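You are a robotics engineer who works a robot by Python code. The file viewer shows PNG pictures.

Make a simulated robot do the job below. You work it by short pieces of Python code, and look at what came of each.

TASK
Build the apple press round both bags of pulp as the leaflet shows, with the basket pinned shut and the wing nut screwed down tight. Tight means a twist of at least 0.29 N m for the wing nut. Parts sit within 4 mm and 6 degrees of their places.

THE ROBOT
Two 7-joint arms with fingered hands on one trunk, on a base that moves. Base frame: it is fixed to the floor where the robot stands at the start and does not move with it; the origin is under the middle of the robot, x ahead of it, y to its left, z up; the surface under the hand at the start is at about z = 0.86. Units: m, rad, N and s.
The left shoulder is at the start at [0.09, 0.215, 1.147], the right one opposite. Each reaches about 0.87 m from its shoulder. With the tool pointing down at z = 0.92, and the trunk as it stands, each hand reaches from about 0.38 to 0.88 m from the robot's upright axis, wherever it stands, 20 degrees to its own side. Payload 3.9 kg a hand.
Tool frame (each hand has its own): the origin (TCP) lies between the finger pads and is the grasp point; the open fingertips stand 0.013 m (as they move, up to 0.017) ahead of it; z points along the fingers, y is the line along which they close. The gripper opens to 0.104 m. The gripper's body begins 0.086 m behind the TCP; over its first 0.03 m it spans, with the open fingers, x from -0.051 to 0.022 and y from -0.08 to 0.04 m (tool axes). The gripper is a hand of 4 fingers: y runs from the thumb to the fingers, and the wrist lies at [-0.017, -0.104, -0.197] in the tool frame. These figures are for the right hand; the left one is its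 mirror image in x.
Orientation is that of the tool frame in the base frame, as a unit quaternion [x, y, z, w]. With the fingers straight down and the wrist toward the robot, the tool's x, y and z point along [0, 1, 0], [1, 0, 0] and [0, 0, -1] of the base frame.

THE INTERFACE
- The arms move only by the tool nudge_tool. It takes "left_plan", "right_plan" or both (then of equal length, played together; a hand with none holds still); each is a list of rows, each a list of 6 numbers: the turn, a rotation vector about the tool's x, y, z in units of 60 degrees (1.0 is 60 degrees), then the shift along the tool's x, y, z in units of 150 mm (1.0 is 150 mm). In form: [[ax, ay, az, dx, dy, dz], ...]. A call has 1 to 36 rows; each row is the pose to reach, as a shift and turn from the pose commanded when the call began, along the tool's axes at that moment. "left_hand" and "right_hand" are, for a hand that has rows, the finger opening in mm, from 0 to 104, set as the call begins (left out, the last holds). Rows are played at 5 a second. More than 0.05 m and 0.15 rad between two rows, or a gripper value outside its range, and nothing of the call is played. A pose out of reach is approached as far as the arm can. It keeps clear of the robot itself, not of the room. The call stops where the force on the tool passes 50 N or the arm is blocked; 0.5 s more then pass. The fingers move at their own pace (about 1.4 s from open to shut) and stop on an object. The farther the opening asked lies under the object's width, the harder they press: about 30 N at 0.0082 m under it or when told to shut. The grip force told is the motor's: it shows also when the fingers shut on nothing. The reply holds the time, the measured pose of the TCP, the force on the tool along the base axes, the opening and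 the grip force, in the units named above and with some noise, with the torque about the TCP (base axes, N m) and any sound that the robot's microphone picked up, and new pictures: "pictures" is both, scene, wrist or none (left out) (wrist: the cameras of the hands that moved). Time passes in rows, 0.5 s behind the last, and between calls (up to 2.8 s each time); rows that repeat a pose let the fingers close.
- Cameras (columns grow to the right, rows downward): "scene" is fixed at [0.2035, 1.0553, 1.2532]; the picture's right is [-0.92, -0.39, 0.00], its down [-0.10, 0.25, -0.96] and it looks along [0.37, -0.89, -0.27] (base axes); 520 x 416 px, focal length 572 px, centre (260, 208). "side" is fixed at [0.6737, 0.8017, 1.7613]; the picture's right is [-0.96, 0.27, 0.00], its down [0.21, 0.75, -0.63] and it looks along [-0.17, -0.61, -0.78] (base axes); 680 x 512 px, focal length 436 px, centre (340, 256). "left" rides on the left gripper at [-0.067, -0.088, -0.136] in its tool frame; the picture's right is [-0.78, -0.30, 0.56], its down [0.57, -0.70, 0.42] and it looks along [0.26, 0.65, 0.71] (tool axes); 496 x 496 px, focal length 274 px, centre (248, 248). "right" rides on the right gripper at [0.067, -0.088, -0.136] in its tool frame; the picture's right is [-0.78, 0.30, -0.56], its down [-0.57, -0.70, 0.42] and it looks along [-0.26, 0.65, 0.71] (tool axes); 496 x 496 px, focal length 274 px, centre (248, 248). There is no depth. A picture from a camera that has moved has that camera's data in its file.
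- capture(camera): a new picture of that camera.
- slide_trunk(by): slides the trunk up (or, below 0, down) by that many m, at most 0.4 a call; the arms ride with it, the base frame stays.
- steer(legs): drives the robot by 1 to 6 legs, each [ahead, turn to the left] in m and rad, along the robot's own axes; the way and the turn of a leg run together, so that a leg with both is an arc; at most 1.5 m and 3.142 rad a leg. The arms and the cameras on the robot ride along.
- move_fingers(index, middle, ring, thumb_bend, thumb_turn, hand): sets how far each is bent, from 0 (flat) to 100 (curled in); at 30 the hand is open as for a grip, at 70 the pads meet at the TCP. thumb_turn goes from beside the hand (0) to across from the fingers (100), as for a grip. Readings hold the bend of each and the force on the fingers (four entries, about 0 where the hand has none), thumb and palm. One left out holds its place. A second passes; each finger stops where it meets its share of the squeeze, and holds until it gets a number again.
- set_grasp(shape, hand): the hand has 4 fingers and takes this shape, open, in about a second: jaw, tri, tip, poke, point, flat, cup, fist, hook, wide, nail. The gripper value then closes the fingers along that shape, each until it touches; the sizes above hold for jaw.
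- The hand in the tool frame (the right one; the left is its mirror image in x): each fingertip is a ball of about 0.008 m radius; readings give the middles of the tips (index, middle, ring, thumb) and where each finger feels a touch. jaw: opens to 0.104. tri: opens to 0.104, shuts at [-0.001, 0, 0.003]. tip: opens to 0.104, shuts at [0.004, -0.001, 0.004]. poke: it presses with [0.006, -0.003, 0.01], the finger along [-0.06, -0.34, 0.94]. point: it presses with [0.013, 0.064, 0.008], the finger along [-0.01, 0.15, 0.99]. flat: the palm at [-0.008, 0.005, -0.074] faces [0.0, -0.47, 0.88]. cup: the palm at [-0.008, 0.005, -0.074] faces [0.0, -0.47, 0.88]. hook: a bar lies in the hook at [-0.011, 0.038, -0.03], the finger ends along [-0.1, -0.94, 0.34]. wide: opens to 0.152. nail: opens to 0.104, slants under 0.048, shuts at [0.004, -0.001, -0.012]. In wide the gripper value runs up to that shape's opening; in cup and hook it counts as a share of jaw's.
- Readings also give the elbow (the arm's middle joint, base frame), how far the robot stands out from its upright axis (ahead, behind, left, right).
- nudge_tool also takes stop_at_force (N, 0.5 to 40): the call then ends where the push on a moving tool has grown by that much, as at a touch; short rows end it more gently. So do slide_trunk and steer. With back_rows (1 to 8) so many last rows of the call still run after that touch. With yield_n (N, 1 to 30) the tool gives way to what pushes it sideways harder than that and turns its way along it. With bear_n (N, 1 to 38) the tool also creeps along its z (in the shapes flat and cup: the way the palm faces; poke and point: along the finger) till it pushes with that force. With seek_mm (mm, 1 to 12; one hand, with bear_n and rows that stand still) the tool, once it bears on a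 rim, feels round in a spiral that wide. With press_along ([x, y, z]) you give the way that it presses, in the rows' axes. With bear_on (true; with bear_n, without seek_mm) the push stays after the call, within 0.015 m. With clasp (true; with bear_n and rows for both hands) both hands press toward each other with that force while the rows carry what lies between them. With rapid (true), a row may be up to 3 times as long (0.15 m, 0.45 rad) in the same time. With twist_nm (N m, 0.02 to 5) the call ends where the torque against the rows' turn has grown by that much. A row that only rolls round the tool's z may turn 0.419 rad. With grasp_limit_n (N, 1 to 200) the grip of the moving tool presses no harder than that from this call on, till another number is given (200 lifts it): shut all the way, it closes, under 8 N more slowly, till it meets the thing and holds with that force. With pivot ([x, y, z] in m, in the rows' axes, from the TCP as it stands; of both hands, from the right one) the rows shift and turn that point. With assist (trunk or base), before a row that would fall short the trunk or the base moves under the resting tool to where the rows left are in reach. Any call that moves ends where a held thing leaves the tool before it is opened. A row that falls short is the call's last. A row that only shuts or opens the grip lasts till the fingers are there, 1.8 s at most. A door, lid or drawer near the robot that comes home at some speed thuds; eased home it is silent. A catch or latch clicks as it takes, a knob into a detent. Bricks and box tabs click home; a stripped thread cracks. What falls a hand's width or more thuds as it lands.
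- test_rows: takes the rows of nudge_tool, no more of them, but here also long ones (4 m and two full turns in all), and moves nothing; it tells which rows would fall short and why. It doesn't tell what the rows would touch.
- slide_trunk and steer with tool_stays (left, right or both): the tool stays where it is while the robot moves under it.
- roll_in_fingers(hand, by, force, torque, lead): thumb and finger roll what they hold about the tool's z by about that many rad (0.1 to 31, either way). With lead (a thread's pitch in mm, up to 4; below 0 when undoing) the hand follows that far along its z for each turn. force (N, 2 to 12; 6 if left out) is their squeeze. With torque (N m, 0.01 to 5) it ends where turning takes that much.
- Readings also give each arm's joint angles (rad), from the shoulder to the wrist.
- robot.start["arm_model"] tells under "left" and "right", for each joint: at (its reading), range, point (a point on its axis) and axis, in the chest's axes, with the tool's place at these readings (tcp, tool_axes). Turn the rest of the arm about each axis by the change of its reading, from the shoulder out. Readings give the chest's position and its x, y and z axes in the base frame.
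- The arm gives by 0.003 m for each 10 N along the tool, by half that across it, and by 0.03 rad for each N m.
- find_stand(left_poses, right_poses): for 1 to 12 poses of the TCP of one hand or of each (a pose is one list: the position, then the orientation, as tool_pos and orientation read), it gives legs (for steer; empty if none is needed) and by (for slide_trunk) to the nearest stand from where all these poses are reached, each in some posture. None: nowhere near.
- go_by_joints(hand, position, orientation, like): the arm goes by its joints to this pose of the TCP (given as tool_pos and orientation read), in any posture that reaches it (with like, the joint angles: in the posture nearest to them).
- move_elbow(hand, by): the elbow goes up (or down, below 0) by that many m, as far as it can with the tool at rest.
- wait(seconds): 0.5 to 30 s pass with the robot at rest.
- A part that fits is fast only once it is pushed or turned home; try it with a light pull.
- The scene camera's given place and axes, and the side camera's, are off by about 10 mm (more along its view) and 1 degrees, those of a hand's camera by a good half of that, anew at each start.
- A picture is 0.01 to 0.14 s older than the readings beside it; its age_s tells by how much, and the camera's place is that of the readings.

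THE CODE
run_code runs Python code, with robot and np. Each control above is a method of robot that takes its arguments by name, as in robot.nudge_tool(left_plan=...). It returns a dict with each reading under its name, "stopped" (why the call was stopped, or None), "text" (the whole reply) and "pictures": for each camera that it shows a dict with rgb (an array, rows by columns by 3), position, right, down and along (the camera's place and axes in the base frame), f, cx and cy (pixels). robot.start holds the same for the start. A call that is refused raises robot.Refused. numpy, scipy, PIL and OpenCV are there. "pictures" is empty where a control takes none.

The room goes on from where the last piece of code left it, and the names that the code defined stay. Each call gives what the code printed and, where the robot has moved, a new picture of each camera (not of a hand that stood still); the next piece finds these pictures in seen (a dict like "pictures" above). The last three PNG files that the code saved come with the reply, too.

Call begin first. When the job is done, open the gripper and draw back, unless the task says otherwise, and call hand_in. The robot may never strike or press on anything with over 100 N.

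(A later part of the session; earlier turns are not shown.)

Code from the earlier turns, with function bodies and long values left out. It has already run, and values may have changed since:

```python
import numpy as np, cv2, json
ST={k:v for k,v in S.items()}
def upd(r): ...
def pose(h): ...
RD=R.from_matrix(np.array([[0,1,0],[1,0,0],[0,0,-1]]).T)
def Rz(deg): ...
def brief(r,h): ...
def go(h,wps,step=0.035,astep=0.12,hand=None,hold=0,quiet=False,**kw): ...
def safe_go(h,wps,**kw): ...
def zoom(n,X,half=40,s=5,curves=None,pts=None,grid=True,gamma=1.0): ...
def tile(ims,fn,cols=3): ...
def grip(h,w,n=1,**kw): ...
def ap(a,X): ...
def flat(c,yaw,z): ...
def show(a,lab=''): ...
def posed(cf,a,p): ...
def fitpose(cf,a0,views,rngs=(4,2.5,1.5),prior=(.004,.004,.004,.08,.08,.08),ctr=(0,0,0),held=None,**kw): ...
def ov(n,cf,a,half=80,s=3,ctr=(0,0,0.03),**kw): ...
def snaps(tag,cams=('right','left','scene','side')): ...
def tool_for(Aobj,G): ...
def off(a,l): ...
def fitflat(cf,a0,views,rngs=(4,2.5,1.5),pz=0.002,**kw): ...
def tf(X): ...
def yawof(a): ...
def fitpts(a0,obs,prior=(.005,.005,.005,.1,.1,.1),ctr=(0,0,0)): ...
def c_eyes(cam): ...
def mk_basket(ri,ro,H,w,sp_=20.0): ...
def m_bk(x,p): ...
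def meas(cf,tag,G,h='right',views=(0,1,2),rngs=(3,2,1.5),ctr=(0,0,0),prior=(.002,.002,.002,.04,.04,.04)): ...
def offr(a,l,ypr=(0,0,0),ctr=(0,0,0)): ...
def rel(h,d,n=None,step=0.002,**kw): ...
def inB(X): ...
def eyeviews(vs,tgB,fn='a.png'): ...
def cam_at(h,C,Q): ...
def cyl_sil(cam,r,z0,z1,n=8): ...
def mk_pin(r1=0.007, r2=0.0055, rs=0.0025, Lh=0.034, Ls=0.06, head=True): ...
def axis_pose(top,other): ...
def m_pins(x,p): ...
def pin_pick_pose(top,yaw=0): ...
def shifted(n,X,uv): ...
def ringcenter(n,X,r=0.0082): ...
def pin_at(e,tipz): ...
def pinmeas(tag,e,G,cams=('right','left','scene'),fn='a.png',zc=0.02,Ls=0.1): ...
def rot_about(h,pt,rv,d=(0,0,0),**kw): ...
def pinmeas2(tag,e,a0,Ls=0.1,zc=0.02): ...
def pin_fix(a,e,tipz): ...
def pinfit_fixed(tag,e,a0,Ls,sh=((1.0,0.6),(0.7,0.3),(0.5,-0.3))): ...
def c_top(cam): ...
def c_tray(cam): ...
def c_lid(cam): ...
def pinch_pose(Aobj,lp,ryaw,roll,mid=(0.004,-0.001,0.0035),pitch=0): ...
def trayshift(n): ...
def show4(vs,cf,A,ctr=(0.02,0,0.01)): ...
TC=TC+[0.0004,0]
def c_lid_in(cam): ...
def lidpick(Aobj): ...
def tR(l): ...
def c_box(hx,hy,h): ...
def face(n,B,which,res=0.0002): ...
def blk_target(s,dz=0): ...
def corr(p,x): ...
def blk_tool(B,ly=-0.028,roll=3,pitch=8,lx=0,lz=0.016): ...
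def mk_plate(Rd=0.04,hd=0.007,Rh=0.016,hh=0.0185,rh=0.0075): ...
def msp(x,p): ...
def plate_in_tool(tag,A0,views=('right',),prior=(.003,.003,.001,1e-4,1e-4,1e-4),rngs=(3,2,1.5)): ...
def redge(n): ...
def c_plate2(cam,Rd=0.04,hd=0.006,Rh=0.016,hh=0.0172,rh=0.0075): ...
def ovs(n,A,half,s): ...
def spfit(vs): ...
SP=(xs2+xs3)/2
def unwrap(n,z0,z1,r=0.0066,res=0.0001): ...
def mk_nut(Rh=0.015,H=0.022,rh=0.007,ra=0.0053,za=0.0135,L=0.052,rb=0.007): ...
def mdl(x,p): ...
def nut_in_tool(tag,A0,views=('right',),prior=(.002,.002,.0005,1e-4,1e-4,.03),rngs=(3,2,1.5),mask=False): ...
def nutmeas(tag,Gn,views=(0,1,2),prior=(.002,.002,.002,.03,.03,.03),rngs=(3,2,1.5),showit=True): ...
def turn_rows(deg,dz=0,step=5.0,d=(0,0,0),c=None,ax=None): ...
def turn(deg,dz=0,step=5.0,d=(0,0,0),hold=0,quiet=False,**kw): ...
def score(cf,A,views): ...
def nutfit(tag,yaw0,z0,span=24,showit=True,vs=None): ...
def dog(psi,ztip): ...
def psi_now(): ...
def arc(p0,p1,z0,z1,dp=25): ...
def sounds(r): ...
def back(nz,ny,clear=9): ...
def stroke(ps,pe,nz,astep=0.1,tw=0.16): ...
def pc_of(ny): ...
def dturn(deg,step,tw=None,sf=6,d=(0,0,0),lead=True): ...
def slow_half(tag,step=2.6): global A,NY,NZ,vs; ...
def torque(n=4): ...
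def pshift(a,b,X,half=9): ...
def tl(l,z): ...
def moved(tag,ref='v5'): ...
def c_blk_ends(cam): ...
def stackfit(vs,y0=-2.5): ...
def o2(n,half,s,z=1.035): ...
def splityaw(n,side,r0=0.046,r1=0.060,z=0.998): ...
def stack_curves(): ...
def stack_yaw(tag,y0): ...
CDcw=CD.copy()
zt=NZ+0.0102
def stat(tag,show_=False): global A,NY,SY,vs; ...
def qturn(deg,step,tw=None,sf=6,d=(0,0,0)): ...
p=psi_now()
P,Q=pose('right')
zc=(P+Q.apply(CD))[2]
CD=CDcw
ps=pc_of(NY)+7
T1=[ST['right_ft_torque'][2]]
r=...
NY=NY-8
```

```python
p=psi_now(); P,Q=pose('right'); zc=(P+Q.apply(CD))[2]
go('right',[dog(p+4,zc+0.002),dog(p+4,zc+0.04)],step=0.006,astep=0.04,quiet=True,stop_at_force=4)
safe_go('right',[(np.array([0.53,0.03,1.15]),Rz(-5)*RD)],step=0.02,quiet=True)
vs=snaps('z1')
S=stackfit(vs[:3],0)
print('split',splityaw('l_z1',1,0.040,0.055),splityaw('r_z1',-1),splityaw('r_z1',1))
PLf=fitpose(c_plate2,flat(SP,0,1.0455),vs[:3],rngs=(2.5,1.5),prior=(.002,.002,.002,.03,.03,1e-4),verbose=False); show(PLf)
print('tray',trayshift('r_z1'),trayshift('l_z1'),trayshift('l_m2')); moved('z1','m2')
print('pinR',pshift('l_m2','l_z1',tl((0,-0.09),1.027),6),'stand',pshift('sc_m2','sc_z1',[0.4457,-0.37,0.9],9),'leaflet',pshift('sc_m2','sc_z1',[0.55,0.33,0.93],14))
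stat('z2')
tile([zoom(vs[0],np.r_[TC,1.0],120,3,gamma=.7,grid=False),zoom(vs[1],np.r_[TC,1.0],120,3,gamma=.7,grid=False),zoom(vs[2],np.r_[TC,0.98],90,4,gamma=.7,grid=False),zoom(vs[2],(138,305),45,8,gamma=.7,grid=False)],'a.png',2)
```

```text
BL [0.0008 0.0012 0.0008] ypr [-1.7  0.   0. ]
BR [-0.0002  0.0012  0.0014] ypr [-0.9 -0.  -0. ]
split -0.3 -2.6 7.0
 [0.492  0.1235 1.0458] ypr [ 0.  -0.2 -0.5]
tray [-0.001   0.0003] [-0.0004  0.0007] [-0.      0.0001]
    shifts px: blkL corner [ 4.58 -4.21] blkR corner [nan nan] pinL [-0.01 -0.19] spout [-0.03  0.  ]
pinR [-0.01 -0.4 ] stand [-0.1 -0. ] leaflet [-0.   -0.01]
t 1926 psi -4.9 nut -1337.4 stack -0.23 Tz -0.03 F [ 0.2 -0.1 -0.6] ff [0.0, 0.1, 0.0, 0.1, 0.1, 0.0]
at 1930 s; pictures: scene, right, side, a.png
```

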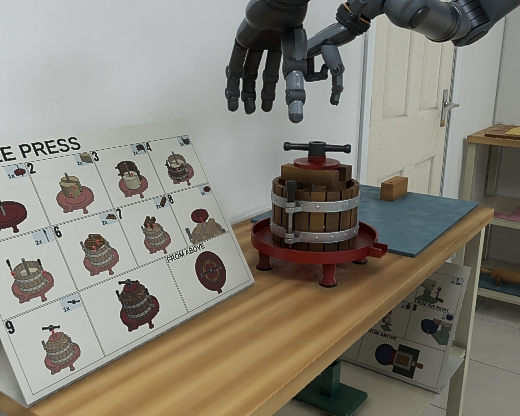

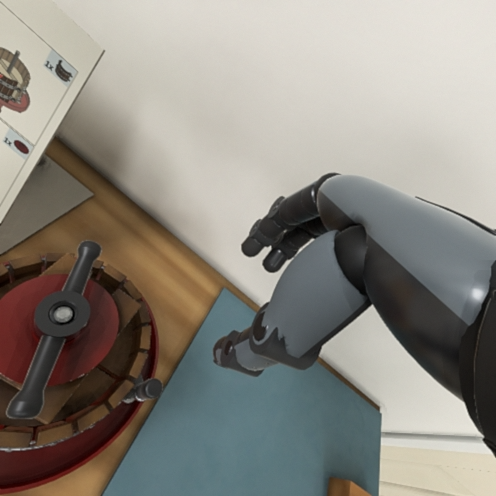

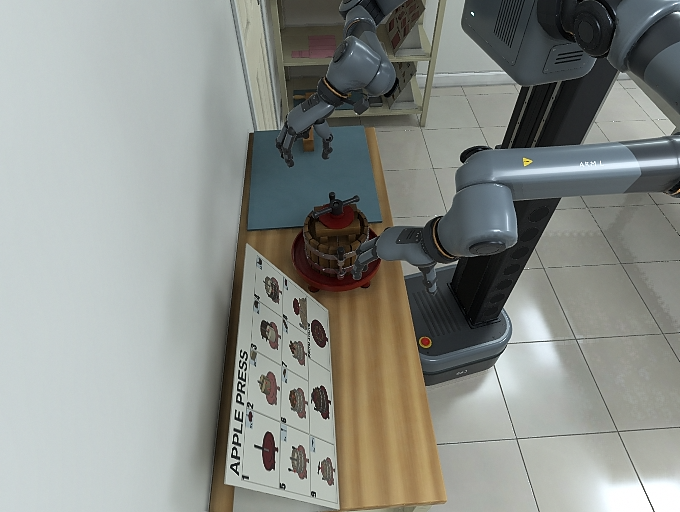

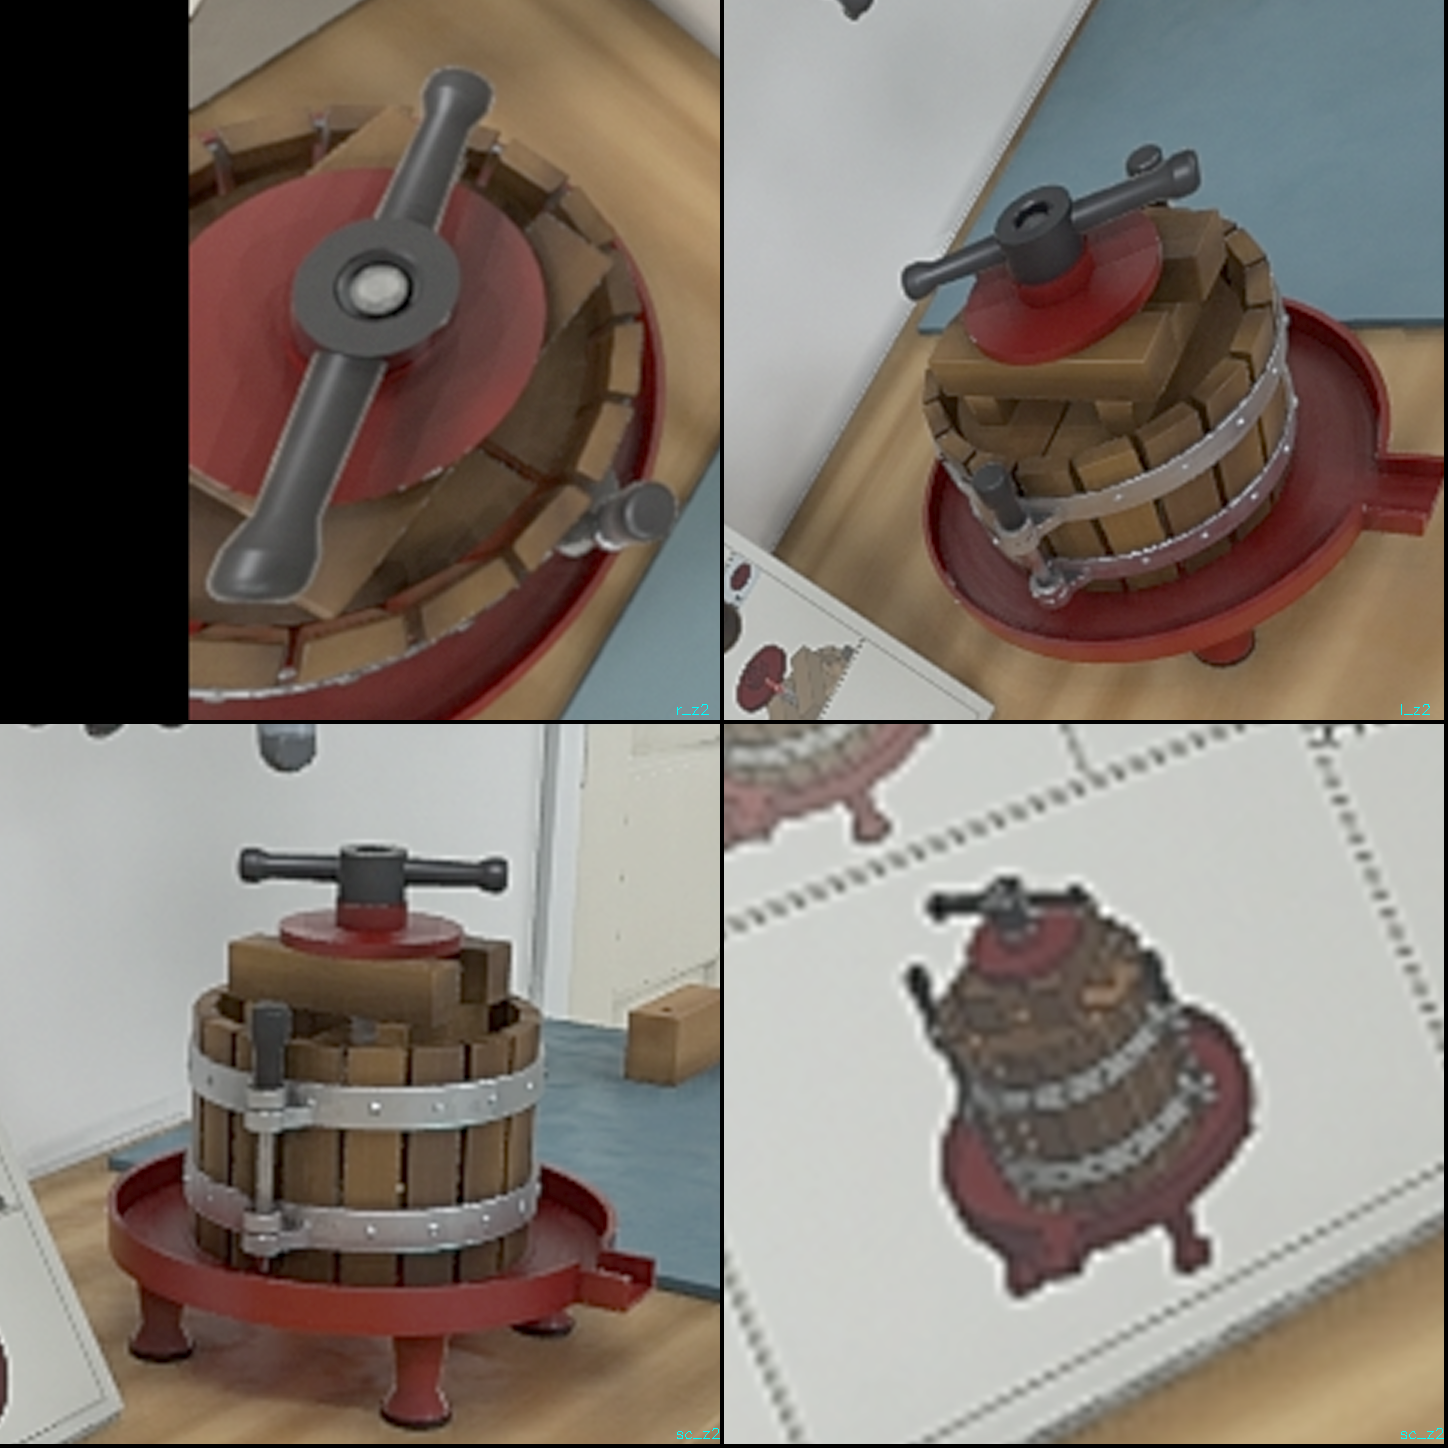

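```python
safe_go('right',[(np.array([0.42,-0.22,1.16]),Rz(0)*RD)],step=0.03)
upd(robot.set_grasp(shape='jaw',hand='right')); grip('right',104,n=3)
r=upd(robot.wait(seconds=10)); sounds(r)
vs=snaps('z3')
_,A,ny=nutfit('z3',NY,1.064,span=6,showit=False,vs=[vs[1],vs[2],vs[3]]); print('stack',stack_yaw('z3',0))
P,Q=pose('left'); safe_go('left',[(P+[-0.05,0.04,0.02],Q)],step=0.03)
tile([zoom('l_z3',np.r_[TC,1.0],120,3,gamma=.7,grid=False),zoom('sc_z3',np.r_[TC,0.98],90,4,gamma=.7,grid=False)],'a.png',2)
```

```text
right t=1934.8 pos [ 0.4206 -0.2185  1.159 ] ypr [ 0.2 -0.1  0.1] F [0.8, 0.2, -0.6] T [0.01, 0.05, -0.02] w 0.0623 g 0.0 stopped: None
   > right joints allow a turn about the tool's z of: [0.873, -4.363]
z3 nut off [-0.   0.5] z 1.0639 yaw -1336.6 F [-0.08, -0.18, 0.06] T [-0.02, -0.02, -0.01]
stack -0.66
left t=1954.2 pos [0.4087 0.4389 1.1881] ypr [-45.2  -0.    0.1] F [0.9, -0.2, -0.7] T [0.03, 0.02, 0.03] w 0.0946 g 0.1 stopped: None
   > left joints allow a turn about the tool's z of: [2.793, -2.967]
at 1955 s; pictures: scene, right, left, side, a.png
```

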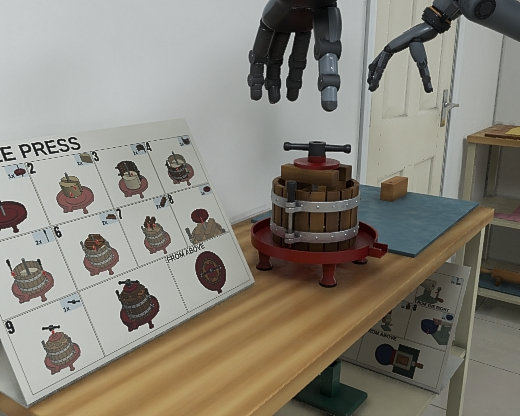

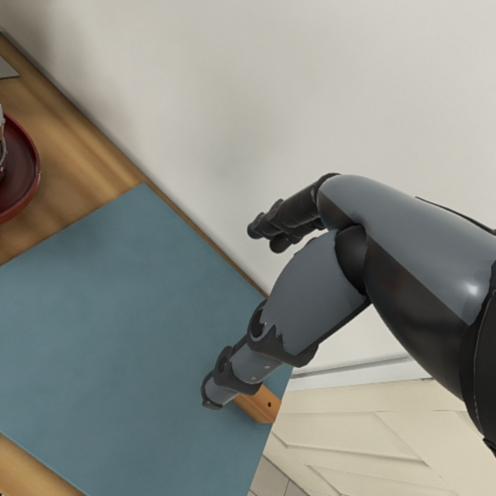

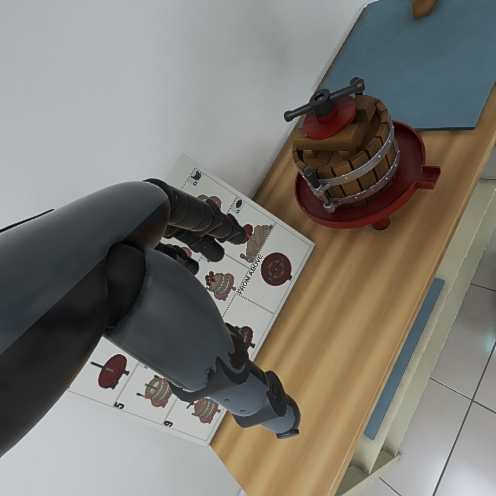

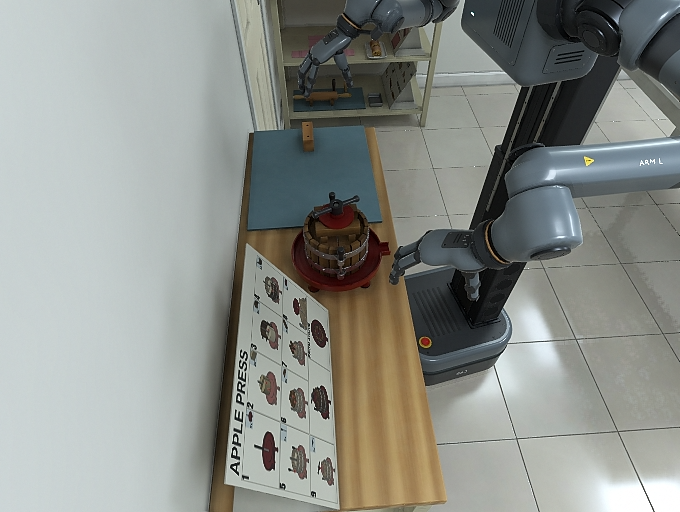

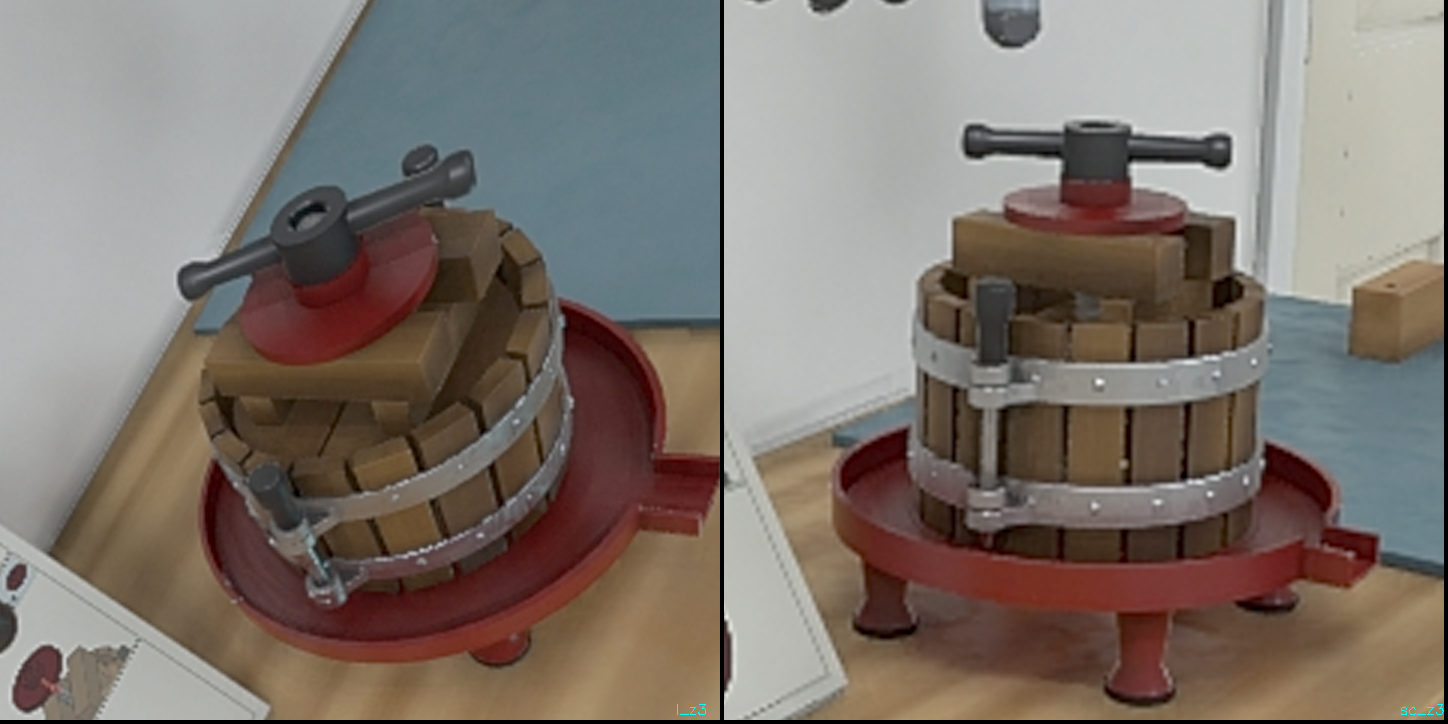

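```python
snaps('z4',('left','scene')); r=upd(robot.wait(seconds=30)); sounds(r); snaps('z5',('left','scene'))
Nn=flat(SP,NY,1.064)
for nm,X in [('wing1',ap(Nn,np.array([0,0.0515,0.0127]))),('wing2',ap(Nn,np.array([0,-0.0515,0.0127]))),('blkL',tl((-0.05,0.037),1.036)),('blkR',tl((-0.05,-0.013),1.04)),('pin',tl((0,0.09),1.025))]:
    print(nm,pshift('l_z4','l_z5',X,8),pshift('sc_z1','sc_z5',X,7))
print(stack_yaw('z4',0),stack_yaw('z5',0))
```

```text
wing1 [-0.02  0.02] [ 0.03 -0.  ]
wing2 [-0.02  0.03] [-0.02 -0.01]
blkL [-0.01  0.02] [-0.38  0.03]
blkR [-0.01  0.02] [-0.    0.08]
pin [-0.01 -0.04] [-0.12  0.02]
-0.55 -0.53
at 1992 s; pictures: scene, side
```

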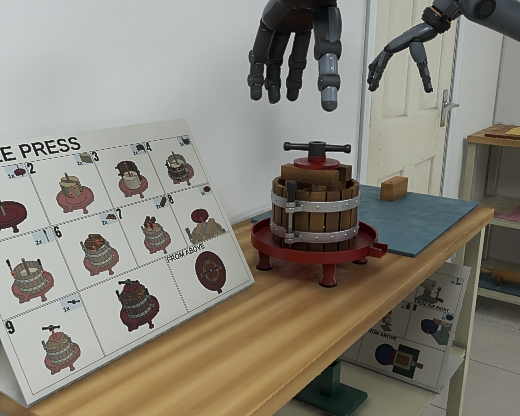

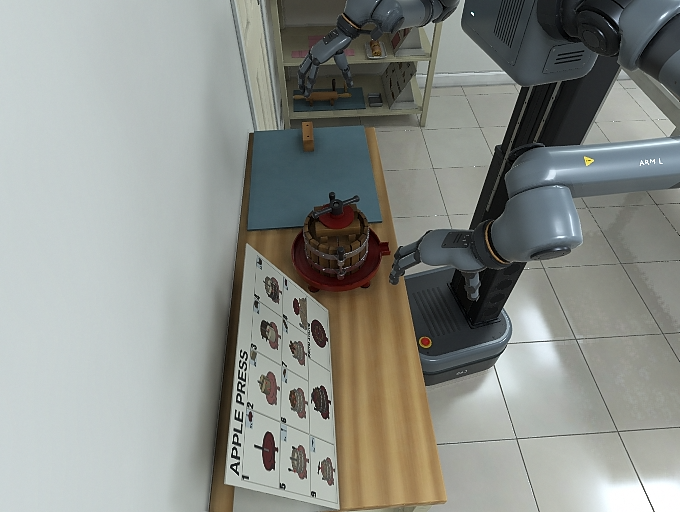

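Request:
hand_in()

```text
Handed in.
```

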